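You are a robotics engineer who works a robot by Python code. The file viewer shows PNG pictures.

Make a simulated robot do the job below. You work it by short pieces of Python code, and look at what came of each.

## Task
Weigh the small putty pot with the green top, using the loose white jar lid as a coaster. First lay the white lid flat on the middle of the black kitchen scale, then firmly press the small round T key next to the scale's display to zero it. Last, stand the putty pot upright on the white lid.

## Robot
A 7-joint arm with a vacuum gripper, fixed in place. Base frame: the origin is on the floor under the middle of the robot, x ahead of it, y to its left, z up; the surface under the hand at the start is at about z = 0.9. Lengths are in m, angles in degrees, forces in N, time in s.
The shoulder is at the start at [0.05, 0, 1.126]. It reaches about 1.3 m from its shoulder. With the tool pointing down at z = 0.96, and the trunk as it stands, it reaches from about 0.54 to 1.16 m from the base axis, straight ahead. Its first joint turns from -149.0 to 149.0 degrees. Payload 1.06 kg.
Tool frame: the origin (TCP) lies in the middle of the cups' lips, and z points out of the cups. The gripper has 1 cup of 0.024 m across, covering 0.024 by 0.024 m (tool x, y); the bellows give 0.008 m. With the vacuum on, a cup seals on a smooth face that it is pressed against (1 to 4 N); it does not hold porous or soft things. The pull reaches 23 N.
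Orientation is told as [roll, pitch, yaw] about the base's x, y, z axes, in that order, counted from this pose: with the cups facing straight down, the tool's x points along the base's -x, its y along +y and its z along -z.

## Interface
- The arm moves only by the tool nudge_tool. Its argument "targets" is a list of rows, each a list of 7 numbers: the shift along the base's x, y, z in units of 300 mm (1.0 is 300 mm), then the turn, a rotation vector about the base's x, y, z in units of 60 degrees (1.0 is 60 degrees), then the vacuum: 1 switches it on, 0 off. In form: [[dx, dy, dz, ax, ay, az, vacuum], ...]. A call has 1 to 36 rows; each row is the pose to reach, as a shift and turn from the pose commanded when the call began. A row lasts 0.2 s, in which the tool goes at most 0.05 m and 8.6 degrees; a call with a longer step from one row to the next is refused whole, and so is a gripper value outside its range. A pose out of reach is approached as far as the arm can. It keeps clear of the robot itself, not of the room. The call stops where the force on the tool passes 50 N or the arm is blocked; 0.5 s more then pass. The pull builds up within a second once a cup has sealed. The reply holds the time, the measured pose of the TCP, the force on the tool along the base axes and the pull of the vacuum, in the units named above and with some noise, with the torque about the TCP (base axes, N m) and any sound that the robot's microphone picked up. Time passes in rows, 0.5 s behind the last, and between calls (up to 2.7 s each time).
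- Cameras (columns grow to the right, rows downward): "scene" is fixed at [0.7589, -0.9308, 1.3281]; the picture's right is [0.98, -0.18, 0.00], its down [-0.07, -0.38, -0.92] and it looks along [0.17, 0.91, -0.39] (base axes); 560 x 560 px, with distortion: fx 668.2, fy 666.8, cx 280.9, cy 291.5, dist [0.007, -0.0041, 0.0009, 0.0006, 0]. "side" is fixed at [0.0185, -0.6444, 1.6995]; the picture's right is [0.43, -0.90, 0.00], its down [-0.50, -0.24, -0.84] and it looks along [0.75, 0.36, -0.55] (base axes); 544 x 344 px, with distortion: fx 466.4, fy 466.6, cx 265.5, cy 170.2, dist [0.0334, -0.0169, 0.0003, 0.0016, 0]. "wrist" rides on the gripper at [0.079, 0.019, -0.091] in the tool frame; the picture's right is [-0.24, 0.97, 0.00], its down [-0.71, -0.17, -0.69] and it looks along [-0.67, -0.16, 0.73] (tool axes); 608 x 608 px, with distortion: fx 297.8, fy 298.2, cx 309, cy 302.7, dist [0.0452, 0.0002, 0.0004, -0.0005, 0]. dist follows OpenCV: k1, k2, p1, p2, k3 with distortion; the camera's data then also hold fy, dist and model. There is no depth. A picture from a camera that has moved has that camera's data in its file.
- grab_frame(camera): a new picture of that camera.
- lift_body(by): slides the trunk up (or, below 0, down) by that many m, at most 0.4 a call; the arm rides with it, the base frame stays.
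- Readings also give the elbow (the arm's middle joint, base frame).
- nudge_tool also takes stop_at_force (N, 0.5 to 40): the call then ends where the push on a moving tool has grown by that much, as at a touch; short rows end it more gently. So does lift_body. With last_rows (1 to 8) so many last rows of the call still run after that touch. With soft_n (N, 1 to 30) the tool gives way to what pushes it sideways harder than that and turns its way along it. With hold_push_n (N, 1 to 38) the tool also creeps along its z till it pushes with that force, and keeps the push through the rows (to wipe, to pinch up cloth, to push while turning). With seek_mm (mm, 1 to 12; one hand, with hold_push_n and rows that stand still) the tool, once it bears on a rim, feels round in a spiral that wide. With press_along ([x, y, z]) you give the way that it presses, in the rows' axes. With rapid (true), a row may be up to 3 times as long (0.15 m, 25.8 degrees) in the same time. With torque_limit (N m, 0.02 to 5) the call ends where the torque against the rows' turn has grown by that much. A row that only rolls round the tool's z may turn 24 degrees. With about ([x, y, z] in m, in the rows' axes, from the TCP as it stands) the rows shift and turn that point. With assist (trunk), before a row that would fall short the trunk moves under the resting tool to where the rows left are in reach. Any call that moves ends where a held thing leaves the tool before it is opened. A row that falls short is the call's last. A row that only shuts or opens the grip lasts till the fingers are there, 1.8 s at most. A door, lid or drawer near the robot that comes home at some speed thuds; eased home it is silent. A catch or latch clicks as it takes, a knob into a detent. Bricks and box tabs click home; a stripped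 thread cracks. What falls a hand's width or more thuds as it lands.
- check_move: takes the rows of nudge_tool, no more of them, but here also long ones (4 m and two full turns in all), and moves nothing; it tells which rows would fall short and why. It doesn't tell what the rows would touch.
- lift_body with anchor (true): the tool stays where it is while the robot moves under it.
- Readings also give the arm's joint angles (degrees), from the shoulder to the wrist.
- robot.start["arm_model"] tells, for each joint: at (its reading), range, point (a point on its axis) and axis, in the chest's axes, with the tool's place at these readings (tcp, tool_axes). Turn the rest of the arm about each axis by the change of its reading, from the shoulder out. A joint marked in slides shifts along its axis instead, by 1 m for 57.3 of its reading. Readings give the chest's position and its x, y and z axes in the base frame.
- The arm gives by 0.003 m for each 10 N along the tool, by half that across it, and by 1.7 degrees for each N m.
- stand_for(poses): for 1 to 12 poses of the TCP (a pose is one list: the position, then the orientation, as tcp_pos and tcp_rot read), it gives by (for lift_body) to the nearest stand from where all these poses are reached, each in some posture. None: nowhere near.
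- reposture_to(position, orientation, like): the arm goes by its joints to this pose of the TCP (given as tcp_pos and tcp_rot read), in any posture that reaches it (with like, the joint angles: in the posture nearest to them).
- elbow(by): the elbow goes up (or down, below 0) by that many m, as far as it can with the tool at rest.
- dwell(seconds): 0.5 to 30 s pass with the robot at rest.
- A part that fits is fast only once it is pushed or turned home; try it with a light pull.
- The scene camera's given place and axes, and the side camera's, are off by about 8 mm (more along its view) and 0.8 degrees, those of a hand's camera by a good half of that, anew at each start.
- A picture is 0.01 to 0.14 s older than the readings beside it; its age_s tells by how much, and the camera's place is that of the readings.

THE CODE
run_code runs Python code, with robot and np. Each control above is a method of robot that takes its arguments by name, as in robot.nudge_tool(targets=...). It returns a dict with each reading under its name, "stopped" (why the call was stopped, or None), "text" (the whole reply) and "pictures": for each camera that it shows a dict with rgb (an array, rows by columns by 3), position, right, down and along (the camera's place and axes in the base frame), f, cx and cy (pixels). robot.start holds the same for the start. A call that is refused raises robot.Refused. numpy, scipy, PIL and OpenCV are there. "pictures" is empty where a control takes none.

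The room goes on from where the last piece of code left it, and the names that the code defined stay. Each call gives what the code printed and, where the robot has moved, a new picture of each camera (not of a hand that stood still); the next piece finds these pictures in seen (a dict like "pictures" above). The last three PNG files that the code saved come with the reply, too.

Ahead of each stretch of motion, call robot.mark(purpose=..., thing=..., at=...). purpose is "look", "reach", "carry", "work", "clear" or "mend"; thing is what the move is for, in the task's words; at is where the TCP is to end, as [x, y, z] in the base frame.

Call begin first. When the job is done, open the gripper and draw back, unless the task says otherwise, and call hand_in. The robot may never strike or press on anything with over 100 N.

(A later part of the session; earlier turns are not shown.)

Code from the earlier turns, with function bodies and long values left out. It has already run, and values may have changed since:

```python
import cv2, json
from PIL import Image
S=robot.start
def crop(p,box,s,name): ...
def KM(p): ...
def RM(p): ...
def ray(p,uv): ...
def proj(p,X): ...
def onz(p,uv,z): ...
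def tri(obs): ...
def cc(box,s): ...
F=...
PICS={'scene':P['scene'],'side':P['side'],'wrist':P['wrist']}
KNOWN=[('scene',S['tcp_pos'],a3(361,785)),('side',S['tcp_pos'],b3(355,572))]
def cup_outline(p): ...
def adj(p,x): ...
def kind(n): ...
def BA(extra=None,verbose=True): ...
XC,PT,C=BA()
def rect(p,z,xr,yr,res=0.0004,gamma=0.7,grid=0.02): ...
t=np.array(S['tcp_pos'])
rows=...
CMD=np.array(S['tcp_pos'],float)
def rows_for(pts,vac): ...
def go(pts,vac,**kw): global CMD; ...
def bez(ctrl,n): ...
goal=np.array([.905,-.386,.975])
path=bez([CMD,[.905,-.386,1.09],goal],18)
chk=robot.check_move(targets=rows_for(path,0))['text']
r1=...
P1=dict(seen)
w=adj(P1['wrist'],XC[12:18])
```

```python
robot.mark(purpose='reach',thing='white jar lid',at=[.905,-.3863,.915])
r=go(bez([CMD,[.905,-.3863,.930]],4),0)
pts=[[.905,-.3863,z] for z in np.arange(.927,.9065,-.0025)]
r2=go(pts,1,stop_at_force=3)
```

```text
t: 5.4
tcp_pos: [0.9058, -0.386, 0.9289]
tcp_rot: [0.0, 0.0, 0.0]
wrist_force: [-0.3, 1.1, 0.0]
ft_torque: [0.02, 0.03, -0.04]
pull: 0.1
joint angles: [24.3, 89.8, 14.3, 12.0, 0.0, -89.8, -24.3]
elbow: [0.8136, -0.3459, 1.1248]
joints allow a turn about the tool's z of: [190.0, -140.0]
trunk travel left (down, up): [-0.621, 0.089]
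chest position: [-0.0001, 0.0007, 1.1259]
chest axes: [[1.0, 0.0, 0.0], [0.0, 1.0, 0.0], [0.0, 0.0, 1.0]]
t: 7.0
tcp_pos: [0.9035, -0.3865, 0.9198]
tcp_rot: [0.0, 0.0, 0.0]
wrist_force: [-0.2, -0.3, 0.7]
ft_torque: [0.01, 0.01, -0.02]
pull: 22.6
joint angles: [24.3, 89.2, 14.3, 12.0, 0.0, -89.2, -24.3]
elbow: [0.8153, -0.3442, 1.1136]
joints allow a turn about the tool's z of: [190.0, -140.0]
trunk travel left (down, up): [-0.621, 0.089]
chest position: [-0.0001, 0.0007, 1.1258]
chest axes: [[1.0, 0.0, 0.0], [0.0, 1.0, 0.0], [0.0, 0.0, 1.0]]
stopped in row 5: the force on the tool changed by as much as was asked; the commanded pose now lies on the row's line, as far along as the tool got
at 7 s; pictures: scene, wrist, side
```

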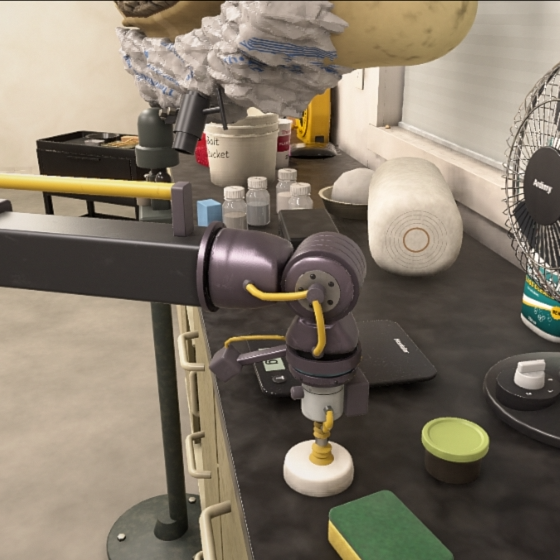

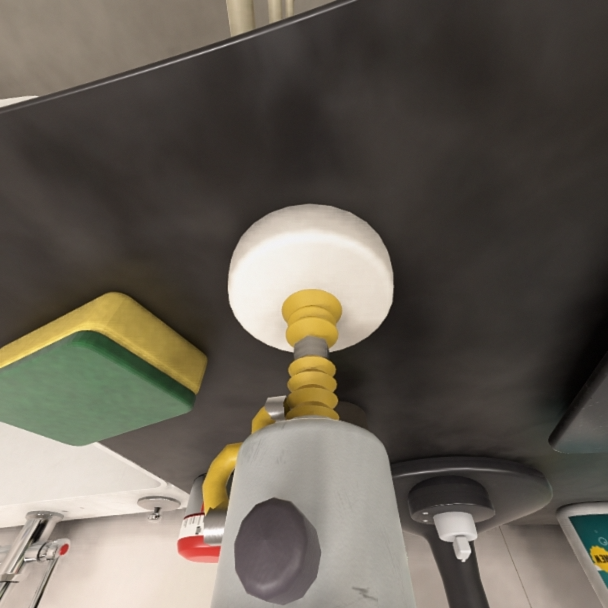

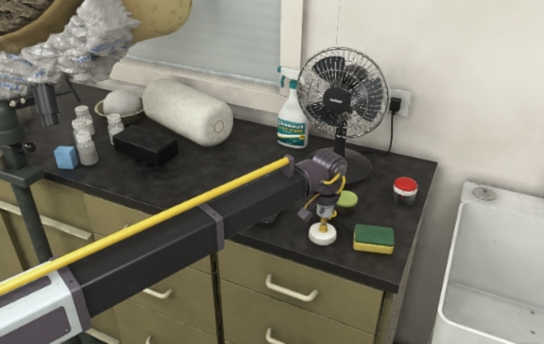

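```python
P2=dict(seen)
print(P2['wrist']['position'])
CMD=np.array([.905,-.3863,.919])
MID=np.array([.984,-.1705])
robot.mark(purpose='carry',thing='white jar lid',at=[MID[0],MID[1],.939])
path=bez([CMD,[.905,-.3863,1.01],[*MID,1.02],[*MID,.953]],12)
print(path.round(3))
r3=go(path,1)
```

```text
[ 0.827  -0.3671  1.01  ]
[[ 0.905 -0.386  0.925]
 [ 0.906 -0.382  0.939]
 [ 0.911 -0.37   0.958]
 [ 0.919 -0.347  0.975]
 [ 0.93  -0.318  0.987]
 [ 0.942 -0.286  0.994]
 [ 0.954 -0.253  0.996]
 [ 0.965 -0.222  0.993]
 [ 0.975 -0.196  0.985]
 [ 0.981 -0.178  0.972]
 [ 0.984 -0.171  0.959]
 [ 0.984 -0.17   0.953]]
t: 9.7
tcp_pos: [0.9838, -0.1695, 0.9553]
tcp_rot: [0.0, 0.0, 0.0]
wrist_force: [-0.9, -1.0, -0.8]
ft_torque: [-0.03, 0.0, 0.01]
pull: 23.5
joint angles: [10.3, 91.4, 14.5, 12.4, 0.0, -91.3, -10.3]
elbow: [0.8874, -0.1523, 1.1462]
joints allow a turn about the tool's z of: [180.0, -160.0]
trunk travel left (down, up): [-0.621, 0.089]
chest position: [0.0, 0.0007, 1.1259]
chest axes: [[1.0, 0.0, -0.0001], [0.0, 1.0, 0.0], [0.0001, 0.0, 1.0]]
at 10 s; pictures: scene, wrist, side
```

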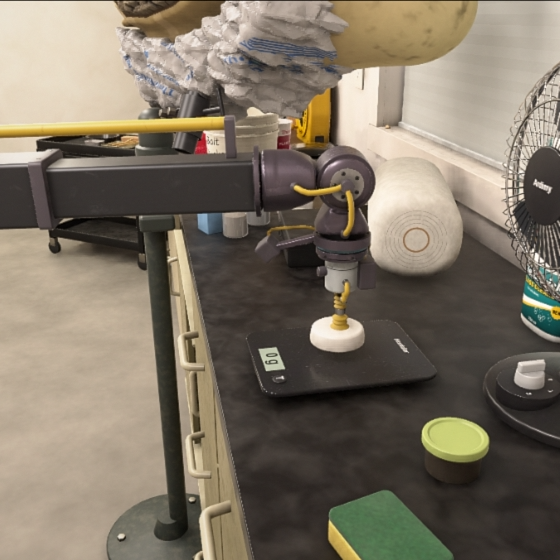

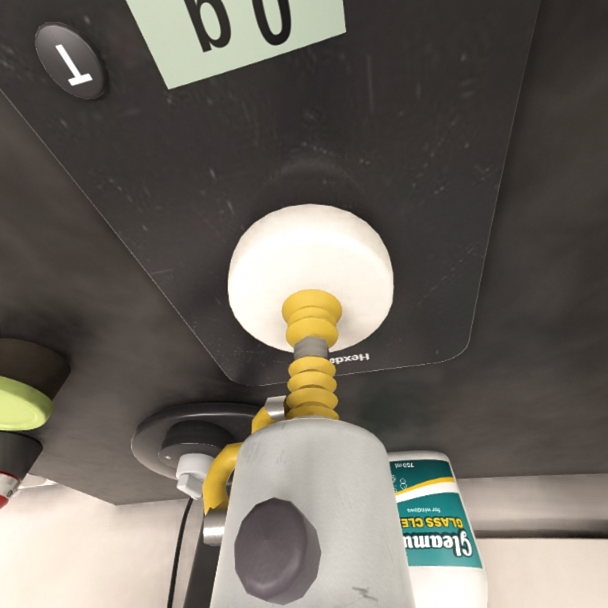

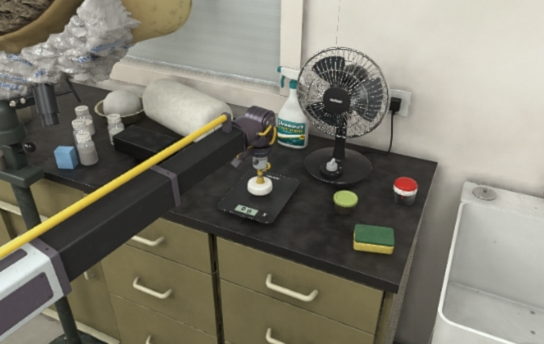

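```python
P3=dict(seen)
print(P3['wrist']['position'])
PICS['wrist3']=P3['wrist']
F['T']['wrist3']=(72.5,68.5)
F['dFL']['wrist3']=(345.5,32.5);F['dFR']['wrist3']=(168,89)
KNOWN.append(('scene',np.array(P1['wrist']['position'])-[-.0785,.019,.0897],cc((270,380),8)(416,252)))
XC,PT,C=BA()
w=C['wrist3']
Image.fromarray(rect(w,PT['dFL'][2],(.84,1.12),(-.30,-.06),res=.0003)).save('a.png')
Image.fromarray(rect(w,PT['T'][2],(.87,.92),(-.25,-.2),res=.00007,grid=.01)).save('b.png')
crop(P3['wrist'],(20,0,200,120),5,'c.png')
```

```text
[ 0.906  -0.1498  1.0448]
cost 13.725311954724848 97 48
[ 1.5 -3.7 11.5] [-0.39 -0.34 -0.49]
[ 0.7  0.6 -7.9] [-0.05 -0.17 -0.28]
[-0.9 -5.1 -3.7] [-0.01  0.05 -0.04]
T [ 0.8956 -0.2254  0.921 ] [0.8 0.7 0.8]
dNL [ 0.8828 -0.1397  0.9187] [0.9 0.8 0.8]
dFL [ 0.9068 -0.1396  0.919 ] [0.8 0.6 0.8]
dFR [ 0.9067 -0.2002  0.9186] [0.7 0.6 0.8]
dNR [ 0.8825 -0.2006  0.9185] [0.8 0.9 0.8]
logo [ 1.0711 -0.1699  0.9187] [1.3 1.4 0.9]
lid [ 0.9038 -0.3857  0.9171] [1.5 3.1 2.6]
pot [ 1.0386 -0.403   0.9388] [2.4 3.5 2.9]
fanlogo [ 1.1463 -0.3218  1.167 ] [3.1 3.9 2. ]
knob [ 1.1649 -0.3214  0.9637] [1.6 1.6 1.4]
at 10 s; pictures: a.png, b.png, c.png
```

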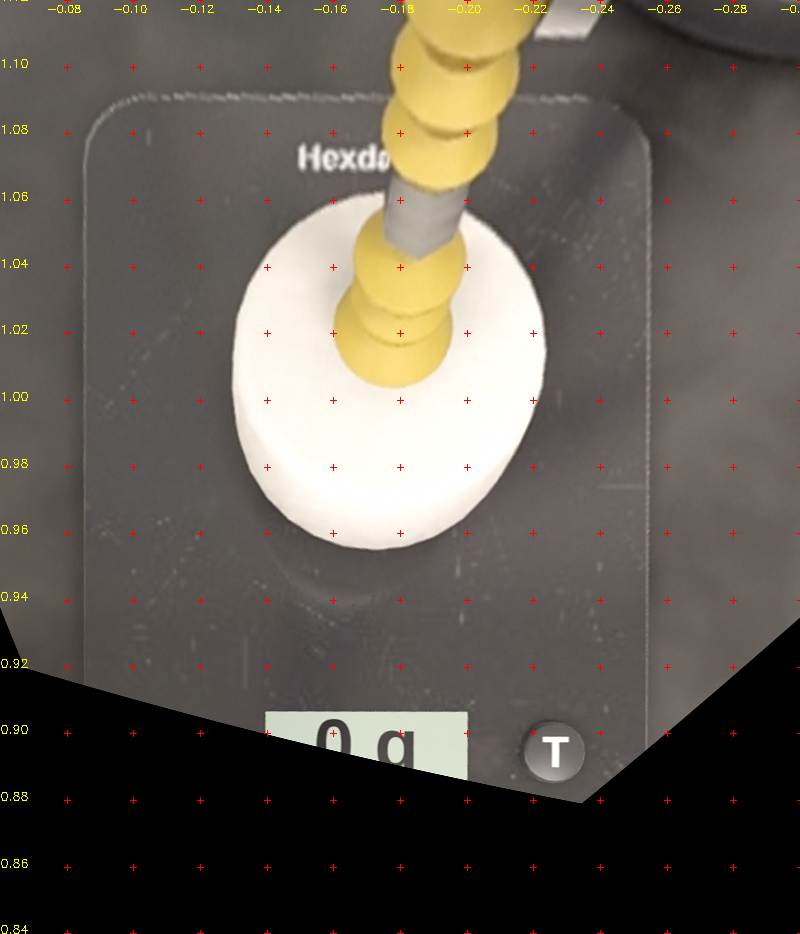

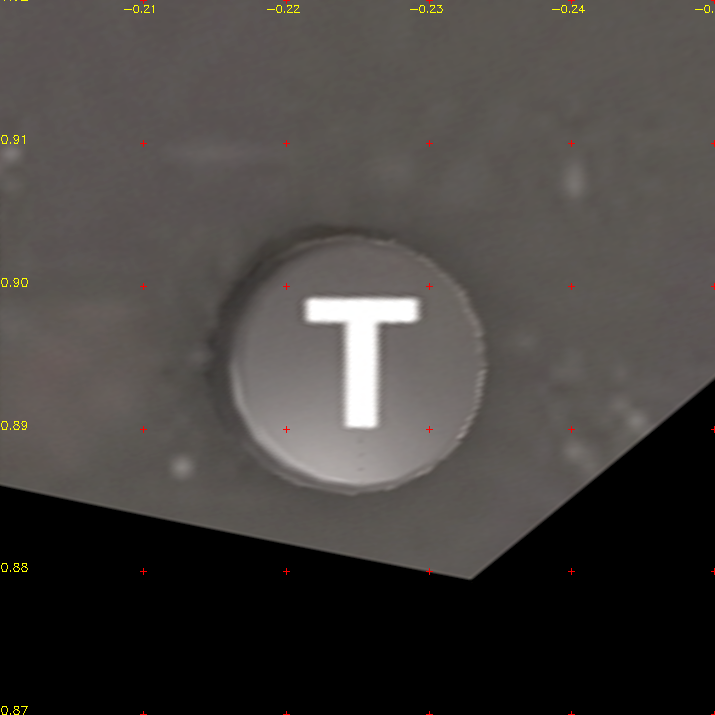

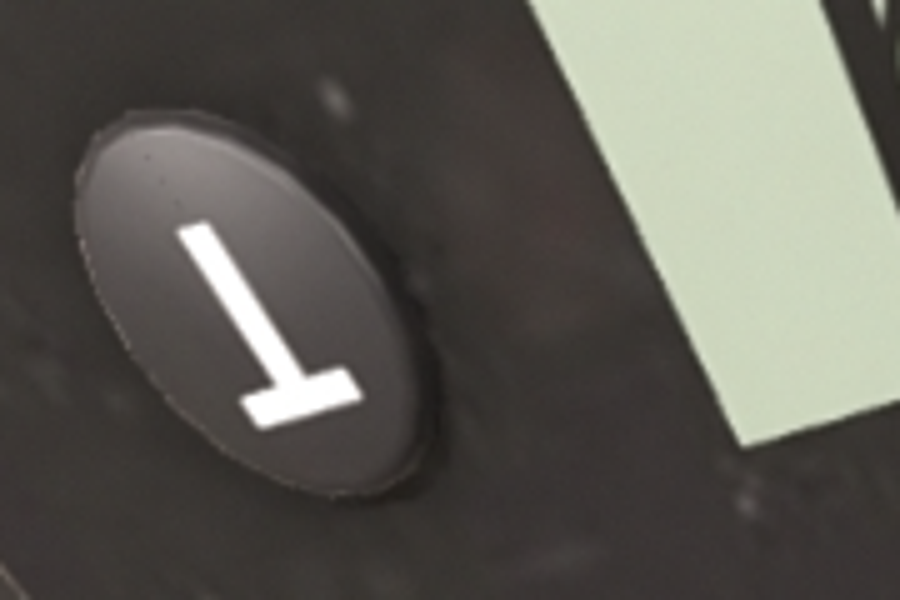

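```python
robot.mark(purpose='carry',thing='white jar lid',at=[MID[0],MID[1],.938])
pts=[[*MID,z] for z in np.arange(.950,.929,-.0025)]
r4=go(pts,1,stop_at_force=2.5)
```

```text
t: 11.9
tcp_pos: [0.9841, -0.169, 0.9378]
tcp_rot: [0.0, 0.0, 0.0]
wrist_force: [0.4, 0.4, 0.3]
ft_torque: [-0.01, 0.03, -0.02]
pull: 22.2
joint angles: [10.3, 90.3, 14.5, 12.4, 0.0, -90.3, -10.3]
elbow: [0.8874, -0.1538, 1.1298]
joints allow a turn about the tool's z of: [180.0, -160.0]
trunk travel left (down, up): [-0.621, 0.089]
chest position: [-0.0001, 0.0007, 1.1258]
chest axes: [[1.0, 0.0, 0.0], [0.0, 1.0, 0.0], [0.0, 0.0, 1.0]]
stopped in row 9: the force on the tool changed by as much as was asked; the commanded pose now lies on the row's line, as far along as the tool got
at 12 s; pictures: scene, wrist, side
```

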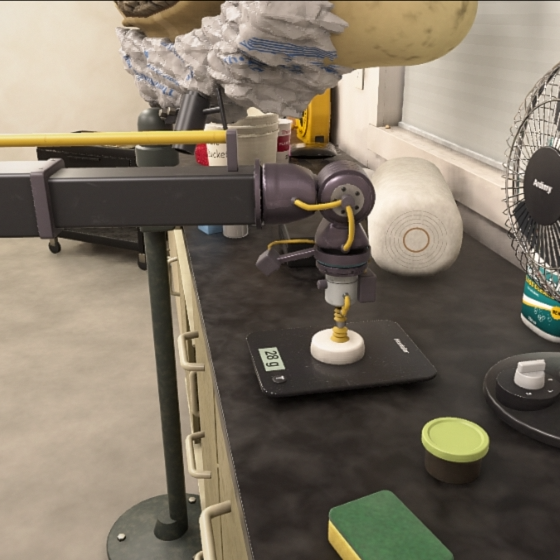

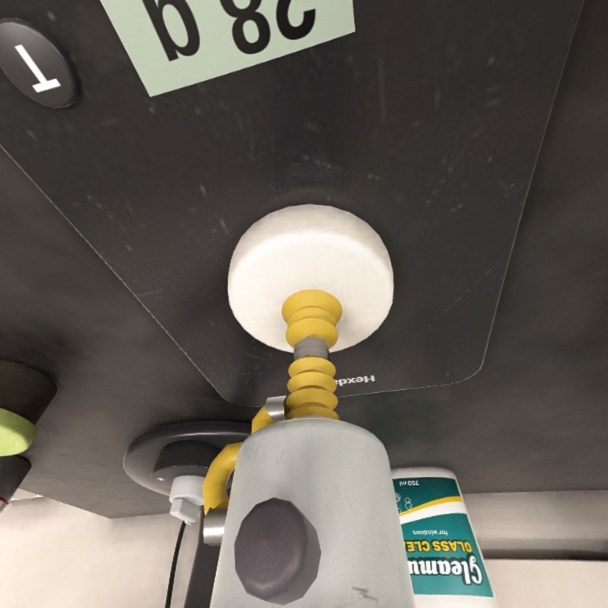

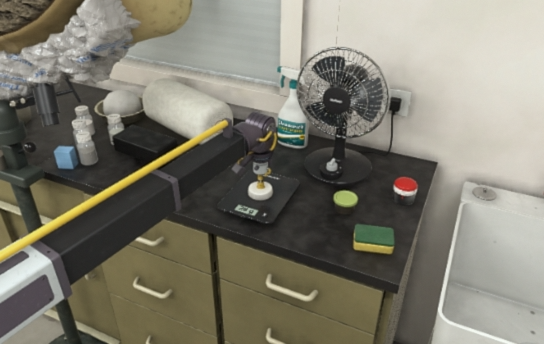

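```python
P4=dict(seen); print(P4['wrist']['position'])
CMD=np.array([*MID,.9375])
robot.mark(purpose='clear',thing='white jar lid',at=[MID[0],MID[1],.9375])
r=go([CMD.copy()],0)
if r['pull']<2:
    KEY=np.array([.8948,-.2251])
    robot.mark(purpose='reach',thing='T key',at=[KEY[0],KEY[1],.935])
    path=bez([CMD,[*MID,.985],[*KEY,.985],[*KEY,.935]],8)
    print(path.round(3))
    r5=go(path,0)
```

```text
[ 0.9059 -0.1524  1.0286]
t: 12.4
tcp_pos: [0.9842, -0.169, 0.9377]
tcp_rot: [0.0, 0.0, 0.0]
wrist_force: [-0.3, 0.0, 0.2]
mean force: [0.24, -0.29, 0.37]
ft_torque: [-0.02, 0.01, -0.02]
pull: 0.0
joint angles: [10.3, 90.3, 14.5, 12.4, 0.0, -90.3, -10.3]
elbow: [0.8874, -0.1538, 1.1298]
joints allow a turn about the tool's z of: [180.0, -160.0]
trunk travel left (down, up): [-0.621, 0.089]
chest position: [0.0, 0.0007, 1.1259]
chest axes: [[1.0, 0.0, -0.0001], [0.0, 1.0, 0.0], [0.0001, 0.0, 1.0]]
[[ 0.983 -0.171  0.944]
 [ 0.977 -0.175  0.958]
 [ 0.961 -0.185  0.969]
 [ 0.939 -0.198  0.973]
 [ 0.917 -0.212  0.968]
 [ 0.901 -0.221  0.955]
 [ 0.895 -0.225  0.941]
 [ 0.895 -0.225  0.935]]
t: 14.5
tcp_pos: [0.8957, -0.2249, 0.935]
tcp_rot: [0.0, 0.0, 0.0]
wrist_force: [-0.4, 0.2, 0.1]
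ft_torque: [0.02, 0.01, 0.03]
pull: 0.1
joint angles: [14.9, 90.1, 12.3, 10.3, 0.0, -90.1, -14.9]
elbow: [0.7974, -0.1989, 1.1259]
joints allow a turn about the tool's z of: [180.0, -150.0]
trunk travel left (down, up): [-0.621, 0.089]
chest position: [0.0, 0.0007, 1.1259]
chest axes: [[1.0, 0.0, -0.0001], [0.0, 1.0, 0.0], [0.0001, 0.0, 1.0]]
at 14 s; pictures: scene, wrist, side
```

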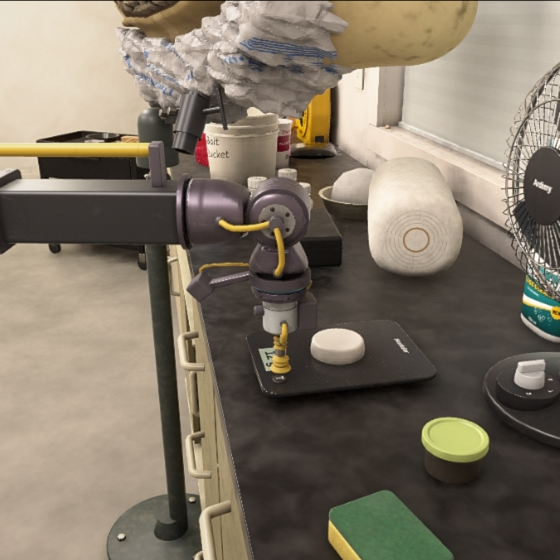

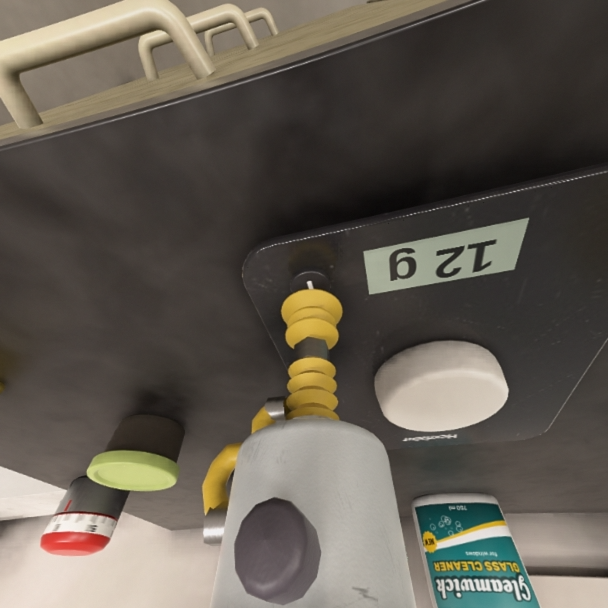

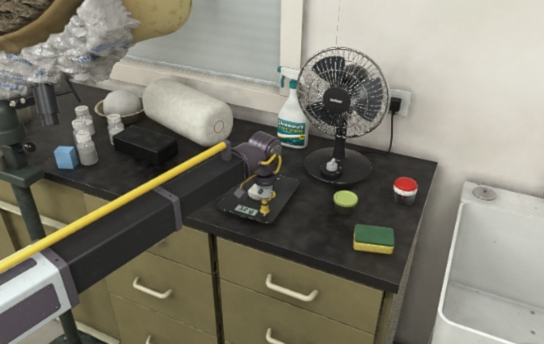

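```python
P5=dict(seen); w5=adj(P5['wrist'],XC[12:18])
print(P5['wrist']['position'], onz(w5,(309.7,281.5),.921))
robot.mark(purpose='work',thing='T key',at=[KEY[0],KEY[1],.917])
zs=[.931,.927,.924]+list(np.arange(.9225,.9065,-.0015))
zl=zs[-1]; zs+= [zl,zl+.008,zl+.02]
r6=go([[*KEY,z] for z in zs],0,stop_at_force=10,last_rows=3)
```

```text
[ 0.8177 -0.207   1.0252] [ 0.89323877 -0.22580009  0.921     ]
t: 18.7
tcp_pos: [0.8955, -0.2241, 0.928]
tcp_rot: [0.0, 0.0, 0.0]
wrist_force: [-0.5, -0.1, 0.3]
ft_torque: [-0.02, -0.02, 0.0]
pull: 0.0
joint angles: [14.9, 89.7, 12.3, 10.3, 0.0, -89.7, -14.9]
elbow: [0.7965, -0.2011, 1.1245]
joints allow a turn about the tool's z of: [180.0, -150.0]
trunk travel left (down, up): [-0.621, 0.089]
chest position: [-0.0001, 0.0007, 1.1258]
chest axes: [[1.0, 0.0, 0.0], [0.0, 1.0, 0.0], [0.0, 0.0, 1.0]]
heard: click
at 19 s; pictures: scene, wrist, side
```

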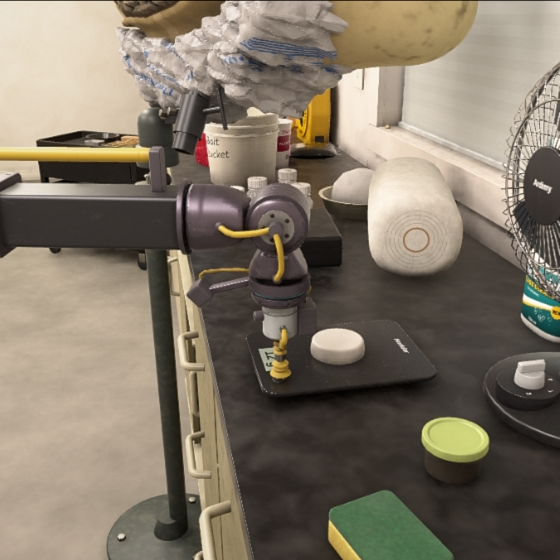

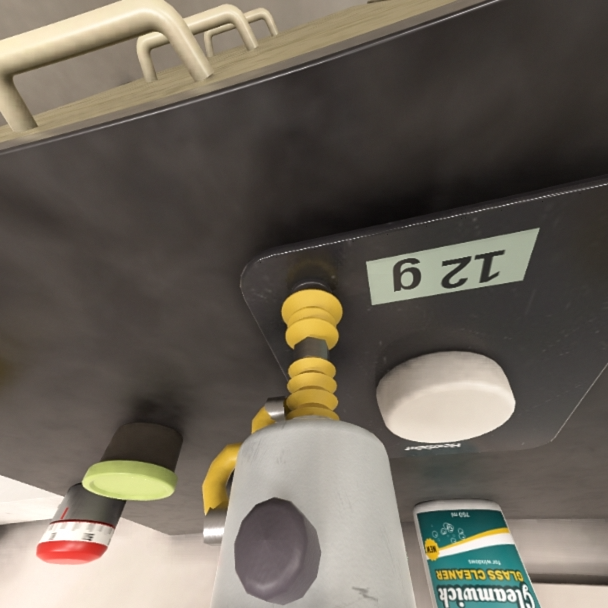

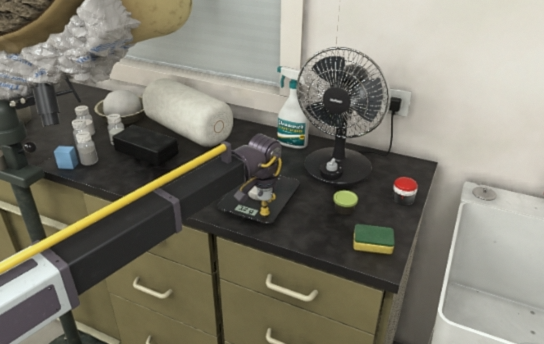

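```python
print(zs, r6['stopped'])
r=robot.dwell(seconds=1.0); print(r['text'])
g=robot.grab_frame(camera='wrist')['pictures']['wrist']
crop(g,(230,200,560,460),3,'a.png')
```

```text
[0.931, 0.927, 0.924, np.float64(0.9225), np.float64(0.921), np.float64(0.9195000000000001), np.float64(0.9180000000000001), np.float64(0.9165000000000002), np.float64(0.9150000000000003), np.float64(0.9135000000000003), np.float64(0.9120000000000004), np.float64(0.9105000000000004), np.float64(0.9090000000000005), np.float64(0.9075000000000005), np.float64(0.9075000000000005), np.float64(0.9155000000000005), np.float64(0.9275000000000005)] None
t: 19.7
tcp_pos: [0.8954, -0.2241, 0.9278]
tcp_rot: [0.0, 0.0, 0.0]
wrist_force: [-0.9, -1.1, -0.2]
mean force: [-0.03, -0.02, 0.17]
ft_torque: [0.03, 0.01, 0.0]
pull: 0.1
joint angles: [14.9, 89.7, 12.3, 10.3, 0.0, -89.7, -14.9]
elbow: [0.7975, -0.197, 1.1225]
trunk travel left (down, up): [-0.621, 0.089]
chest position: [-0.0001, 0.0007, 1.1259]
chest axes: [[1.0, 0.0, 0.0], [0.0, 1.0, 0.0], [0.0, 0.0, 1.0]]
at 20 s; pictures: scene, wrist, side, a.png
```

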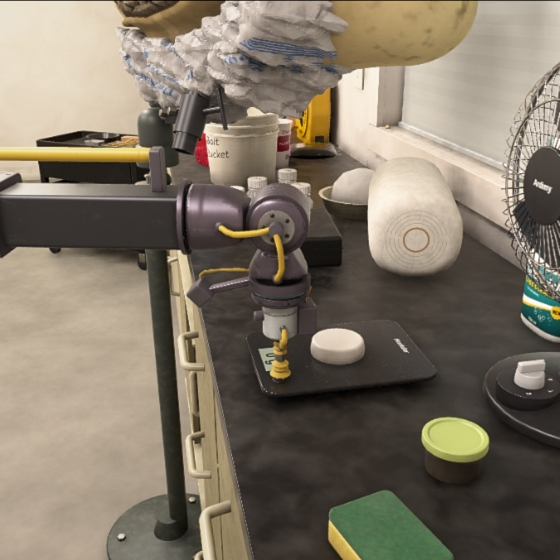

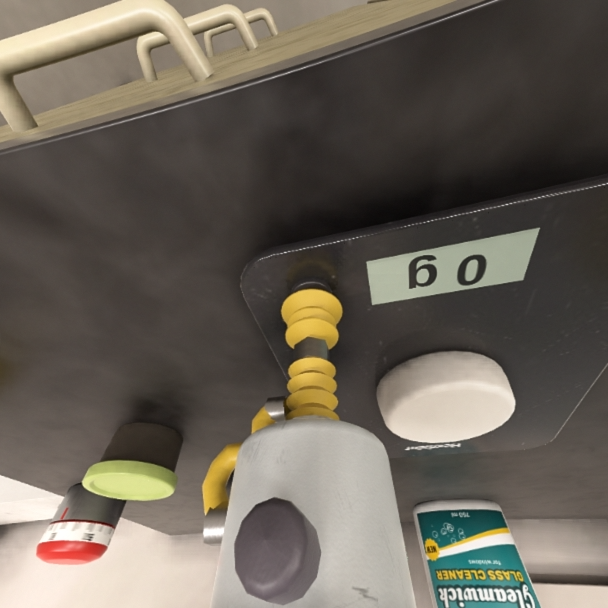

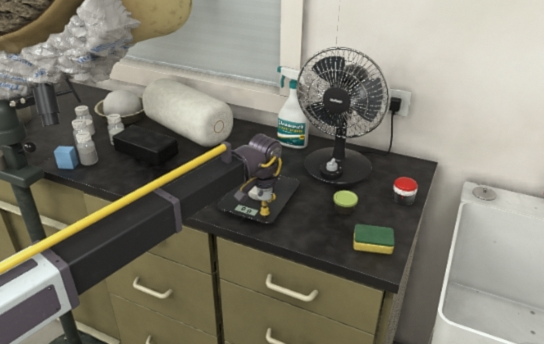

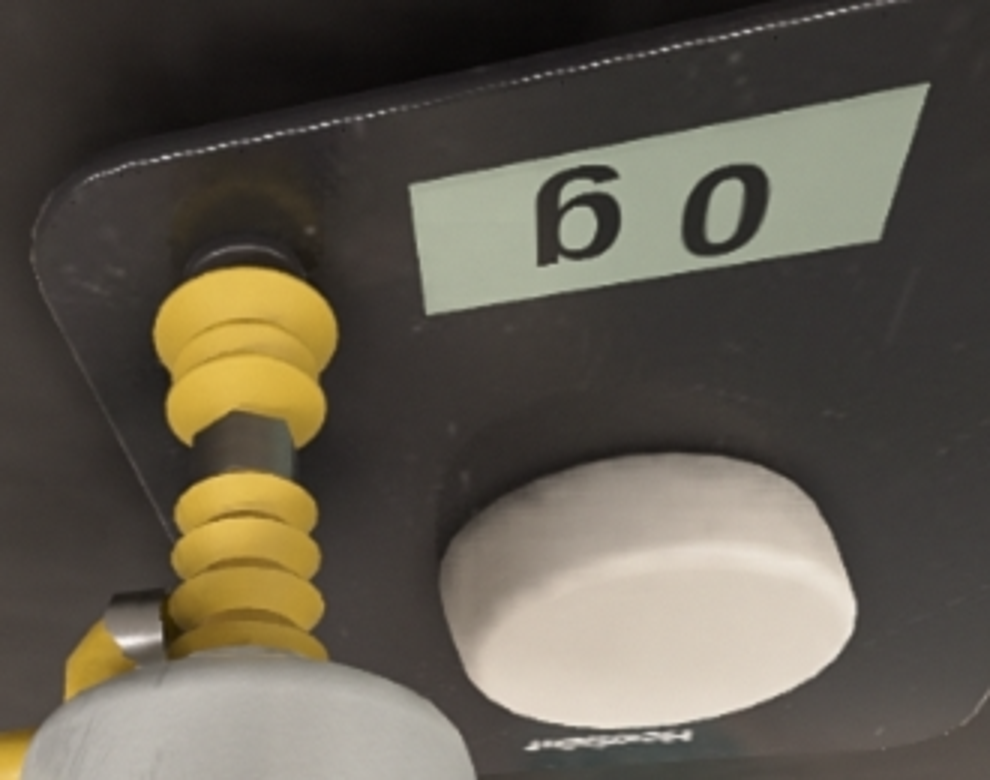

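```python
P6=dict(seen); w6=adj(P6['wrist'],XC[12:18])
print(tri([(w6,(129,484.5)),(C['scene'],F['pot']['scene']),(C['side'],F['pot']['side'])]))
POT=np.array([1.038,-.404])
CMD=np.array([*KEY,.9275])
path=bez([CMD,[*KEY,1.0],[*POT,1.03],[*POT,.968]],12)
chk=robot.check_move(targets=rows_for(path,0))['text']; print(chk)
if 'every row is in reach' in chk:
    robot.mark(purpose='reach',thing='putty pot with the green top',at=[POT[0],POT[1],.938])
    r7=go(path,0)
```

```text
(array([ 1.0377, -0.4037,  0.9398]), [0.0005, 0.0004, 0.0006])
every row is in reach
t: 22.5
tcp_pos: [1.0379, -0.4039, 0.9685]
tcp_rot: [0.0, 0.0, 0.0]
wrist_force: [-0.1, 0.5, 0.1]
ft_torque: [0.04, 0.02, -0.03]
pull: 0.1
joint angles: [22.2, 91.9, 17.8, 15.9, 0.0, -91.9, -22.2]
elbow: [0.944, -0.3672, 1.1594]
joints allow a turn about the tool's z of: [190.0, -150.0]
trunk travel left (down, up): [-0.621, 0.089]
chest position: [0.0, 0.0007, 1.1259]
chest axes: [[1.0, 0.0, -0.0001], [0.0, 1.0, 0.0], [0.0001, 0.0, 1.0]]
at 23 s; pictures: scene, wrist, side
```

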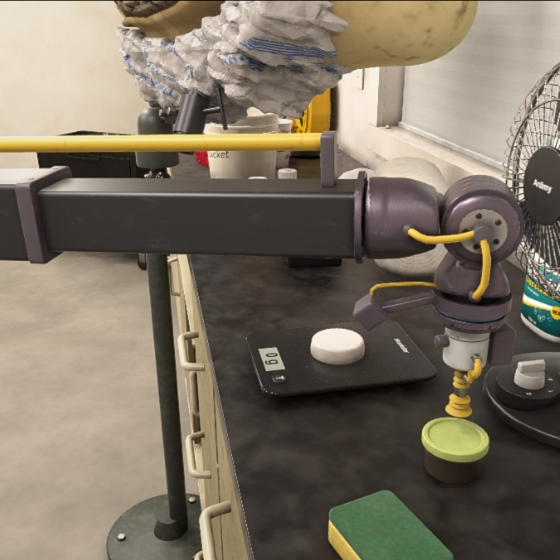

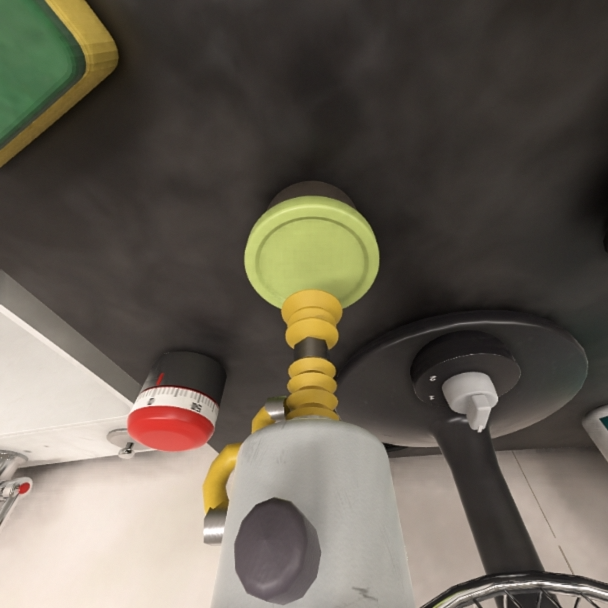

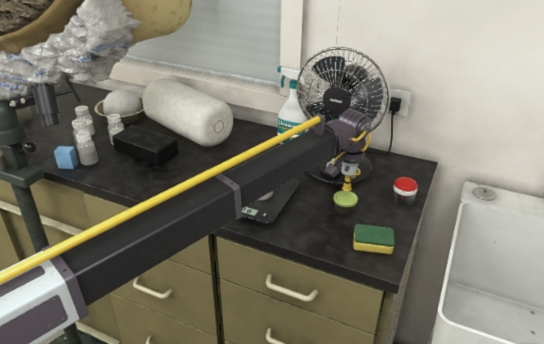

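```python
P7=dict(seen); w7=adj(P7['wrist'],XC[12:18]); print(P7['wrist']['position'])
Image.fromarray(rect(w7,.9398,(.99,1.09),(-.455,-.355),res=0.00015,gamma=1,grid=.01)).save('a.png')
Image.fromarray(np.hstack([rect(w5,.9365,(.93,1.04),(-.225,-.115),res=0.0002,gamma=1.5,grid=.01),rect(adj(P7['scene'],XC[:6]),.9365,(.93,1.04),(-.225,-.115),res=0.0002,gamma=1.5,grid=.01)])).save('b.png')
```

```text
[ 0.959  -0.3839  1.0589]
at 23 s; pictures: a.png, b.png
```

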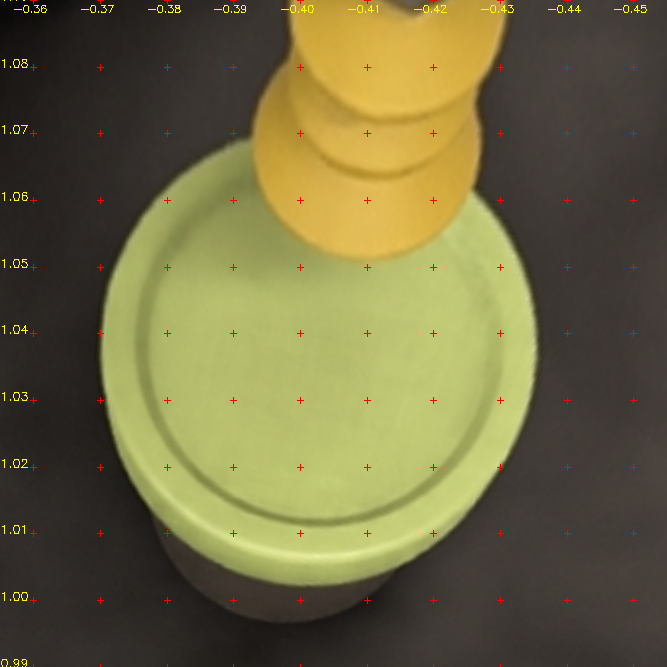

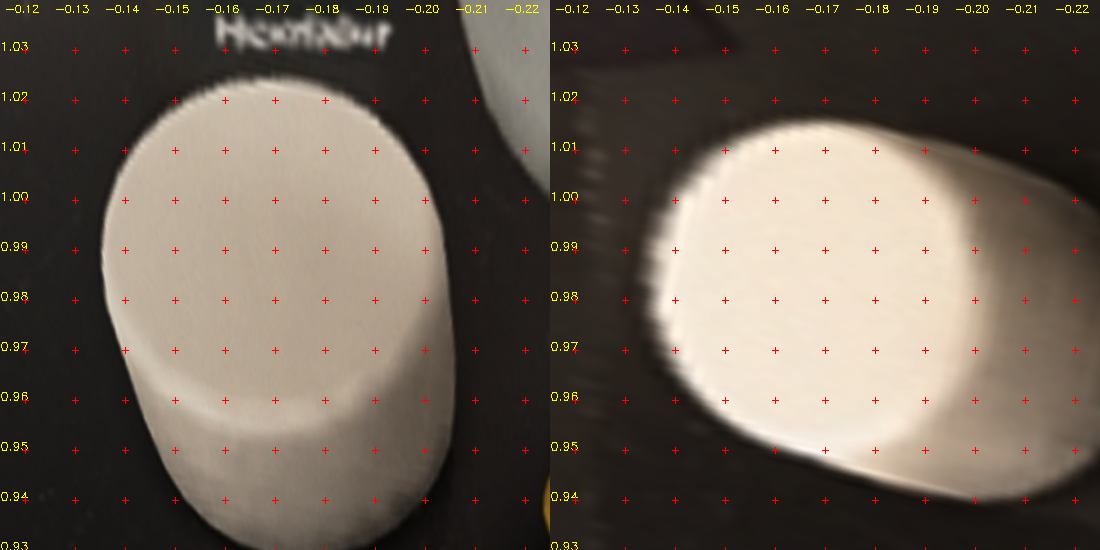

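```python
POT=np.array([1.038,-.4033])
robot.mark(purpose='reach',thing='putty pot with the green top',at=[POT[0],POT[1],.939])
zs=[.963,.958,.953,.949]+list(np.arange(.946,.927,-.0025))
r8=go([[*POT,z] for z in zs],[0,0,0]+[1]*(len(zs)-3),stop_at_force=3)
```

```text
t: 25.0
tcp_pos: [1.0374, -0.4041, 0.9399]
tcp_rot: [0.0, 0.0, 0.0]
wrist_force: [0.4, 0.3, -0.3]
ft_torque: [0.02, 0.0, 0.04]
pull: 23.2
joint angles: [22.2, 90.4, 17.7, 15.9, 0.0, -90.4, -22.2]
elbow: [0.9444, -0.3677, 1.1318]
joints allow a turn about the tool's z of: [190.0, -150.0]
trunk travel left (down, up): [-0.621, 0.089]
chest position: [-0.0001, 0.0007, 1.1258]
chest axes: [[1.0, 0.0, 0.0], [0.0, 1.0, 0.0], [0.0, 0.0, 1.0]]
stopped in row 10: the force on the tool changed by as much as was asked; the commanded pose now lies on the row's line, as far along as the tool got
at 25 s; pictures: scene, wrist, side
```

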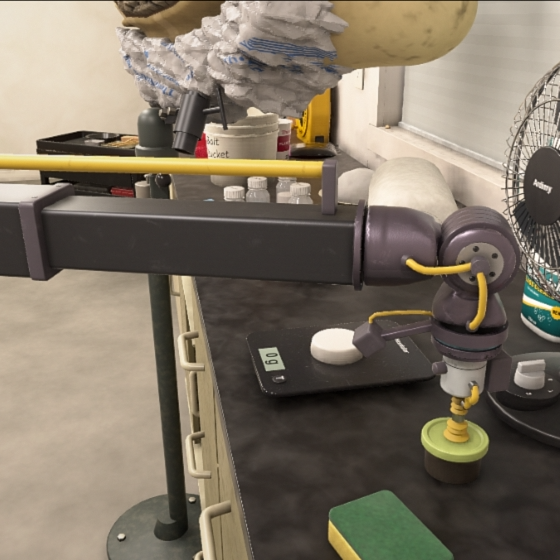

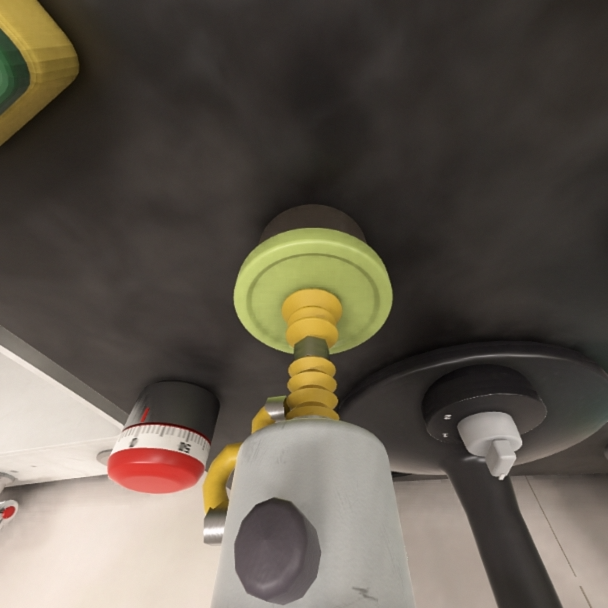

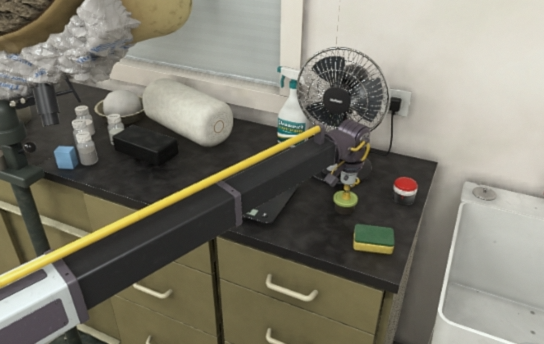

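```python
CMD=np.array([*POT,.9398])
DST=np.array([.984,-.1705])
path=bez([CMD,[*POT,1.04],[*DST,1.06],[*DST,.993]],14)
print(path.round(3))
robot.mark(purpose='carry',thing='putty pot with the green top',at=[DST[0],DST[1],.978])
r9=go(path,1)
```

```text
[[ 1.038 -0.403  0.944]
 [ 1.037 -0.401  0.956]
 [ 1.036 -0.394  0.973]
 [ 1.032 -0.378  0.991]
 [ 1.027 -0.356  1.007]
 [ 1.021 -0.329  1.019]
 [ 1.014 -0.299  1.027]
 [ 1.007 -0.268  1.031]
 [ 1.    -0.238  1.032]
 [ 0.993 -0.211  1.028]
 [ 0.988 -0.189  1.02 ]
 [ 0.985 -0.175  1.008]
 [ 0.984 -0.171  0.997]
 [ 0.984 -0.17   0.993]]
t: 28.2
tcp_pos: [0.985, -0.1698, 0.9929]
tcp_rot: [0.0, 0.0, 0.0]
wrist_force: [0.1, -0.5, -1.1]
ft_torque: [0.01, 0.01, 0.0]
pull: 23.0
joint angles: [10.3, 93.7, 14.4, 12.7, 0.0, -93.7, -10.3]
elbow: [0.8863, -0.1547, 1.1757]
joints allow a turn about the tool's z of: [180.0, -160.0]
trunk travel left (down, up): [-0.621, 0.089]
chest position: [0.0, 0.0007, 1.1259]
chest axes: [[1.0, 0.0, -0.0001], [0.0, 1.0, 0.0], [0.0001, 0.0, 1.0]]
at 28 s; pictures: scene, wrist, side
```

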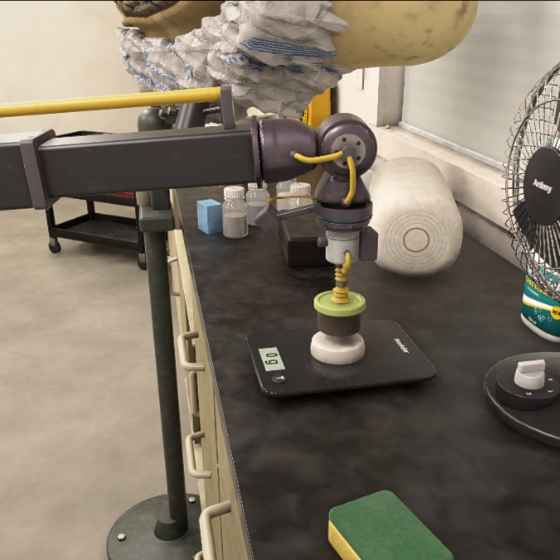

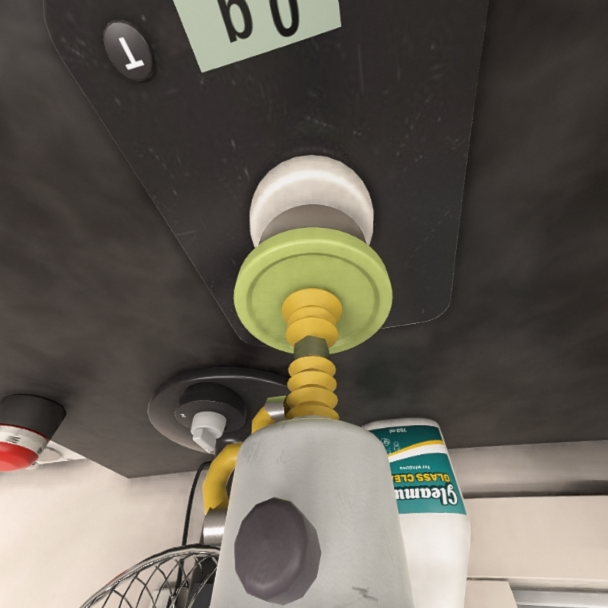

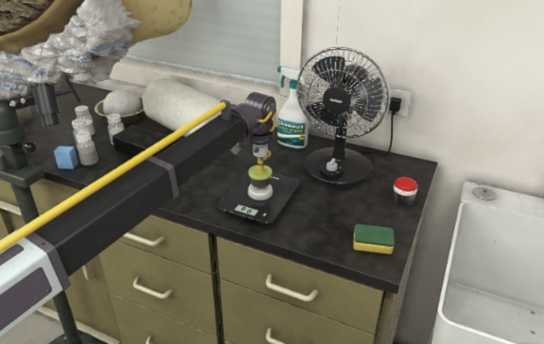

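```python
robot.mark(purpose='carry',thing='putty pot with the green top',at=[DST[0],DST[1],.978])
r10=go([[*DST,z] for z in np.arange(.990,.966,-.0025)],1,stop_at_force=2.5)
```

```text
t: 30.2
tcp_pos: [0.9837, -0.1713, 0.979]
tcp_rot: [0.0, 0.0, 0.0]
wrist_force: [-0.2, 0.8, 0.1]
ft_torque: [0.0, 0.01, 0.0]
pull: 22.8
joint angles: [10.3, 92.8, 14.3, 12.6, 0.0, -92.8, -10.3]
elbow: [0.8855, -0.1502, 1.1677]
joints allow a turn about the tool's z of: [180.0, -160.0]
trunk travel left (down, up): [-0.621, 0.089]
chest position: [-0.0001, 0.0007, 1.1258]
chest axes: [[1.0, 0.0, 0.0], [0.0, 1.0, 0.0], [0.0, 0.0, 1.0]]
stopped in row 8: the force on the tool changed by as much as was asked; the commanded pose now lies on the row's line, as far along as the tool got
at 30 s; pictures: scene, wrist, side
```

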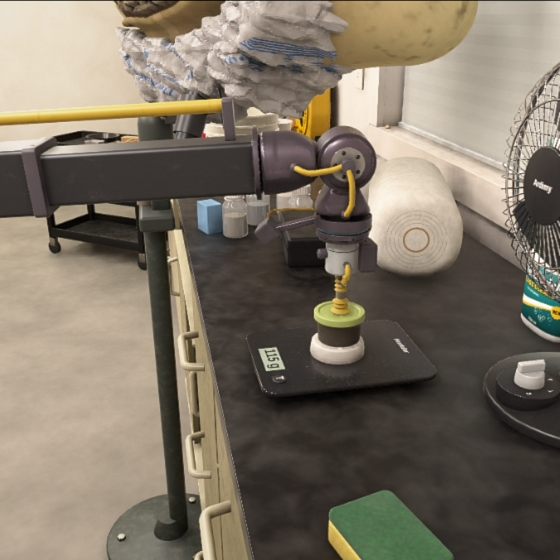

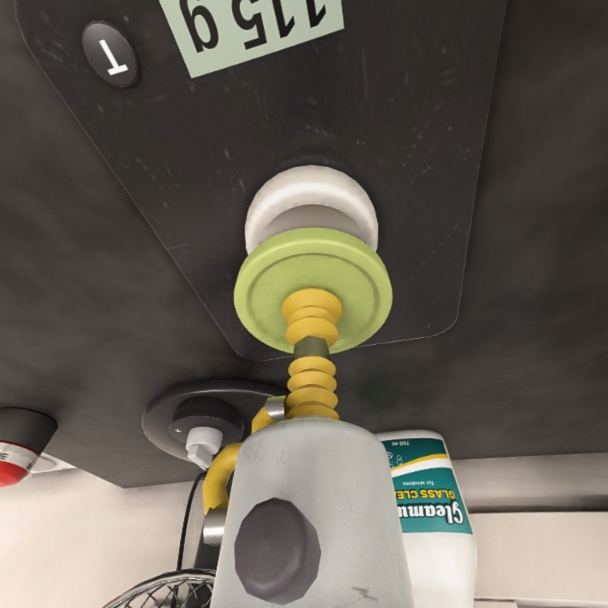

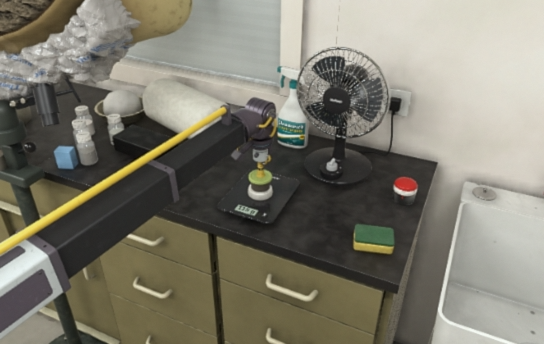

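```python
CMD=np.array([*DST,.9785])
end=[.93,-.1705,1.11]
robot.mark(purpose='clear',thing='putty pot with the green top',at=end)
r=go([CMD.copy()],0)
if r['pull']<2:
    r11=go(bez([CMD,[*DST,1.07],end],7),0)
    crop(robot.grab_frame(camera='scene')['pictures']['scene'],(230,270,450,410),4,'a.png')
```

```text
t: 31.0
tcp_pos: [0.9838, -0.1712, 0.9789]
tcp_rot: [0.0, 0.0, 0.0]
wrist_force: [-0.1, 0.1, 0.8]
mean force: [-0.07, -0.07, 0.08]
ft_torque: [0.02, 0.0, 0.02]
pull: 0.1
joint angles: [10.3, 92.8, 14.3, 12.6, 0.0, -92.8, -10.3]
elbow: [0.8855, -0.1502, 1.1677]
joints allow a turn about the tool's z of: [180.0, -160.0]
trunk travel left (down, up): [-0.621, 0.089]
chest position: [0.0, 0.0007, 1.1259]
chest axes: [[1.0, 0.0, -0.0001], [0.0, 1.0, 0.0], [0.0001, 0.0, 1.0]]
t: 32.9
tcp_pos: [0.93, -0.1697, 1.1092]
tcp_rot: [0.0, 0.0, 0.0]
wrist_force: [0.2, 1.1, 0.3]
ft_torque: [-0.04, 0.02, 0.06]
pull: 0.0
joint angles: [10.9, 101.1, 13.2, 11.6, 0.0, -101.1, -11.0]
elbow: [0.8318, -0.1511, 1.2813]
joints allow a turn about the tool's z of: [180.0, -160.0]
trunk travel left (down, up): [-0.621, 0.089]
chest position: [0.0, 0.0007, 1.1259]
chest axes: [[1.0, 0.0, -0.0001], [0.0, 1.0, 0.0], [0.0001, 0.0, 1.0]]
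at 33 s; pictures: scene, wrist, side, a.png
```

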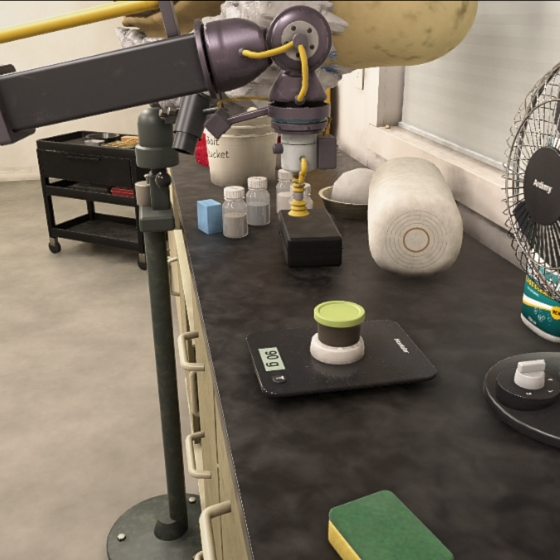

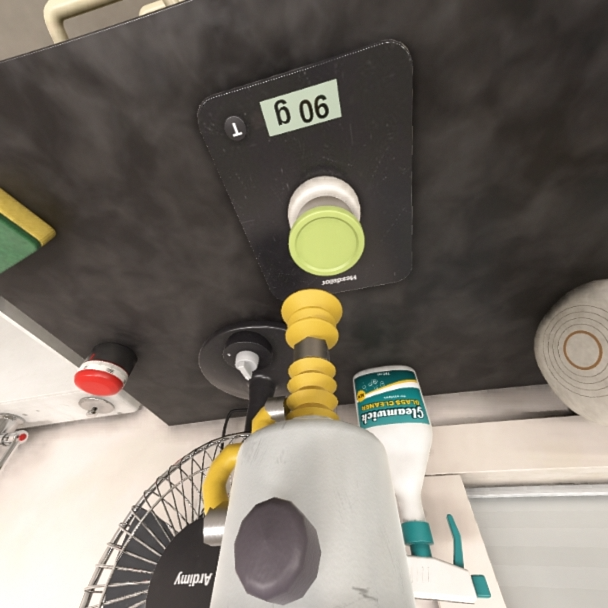

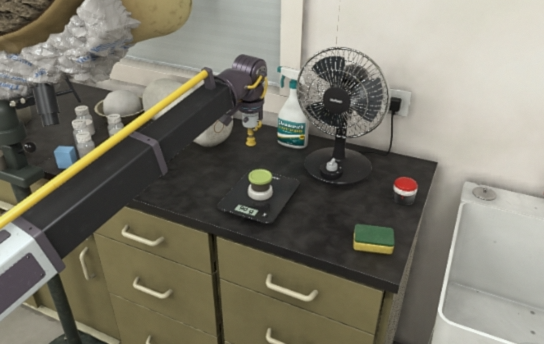

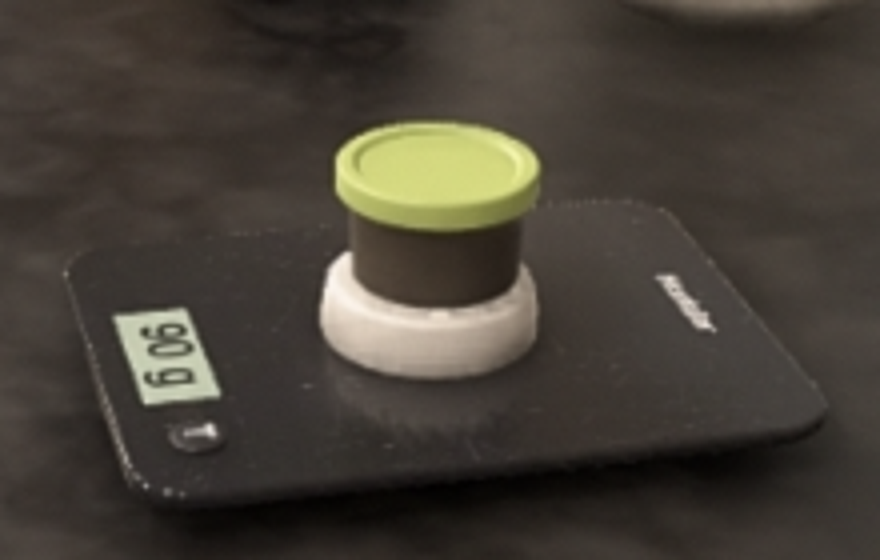

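Request:
hand_in()

```text
Handed in.
```

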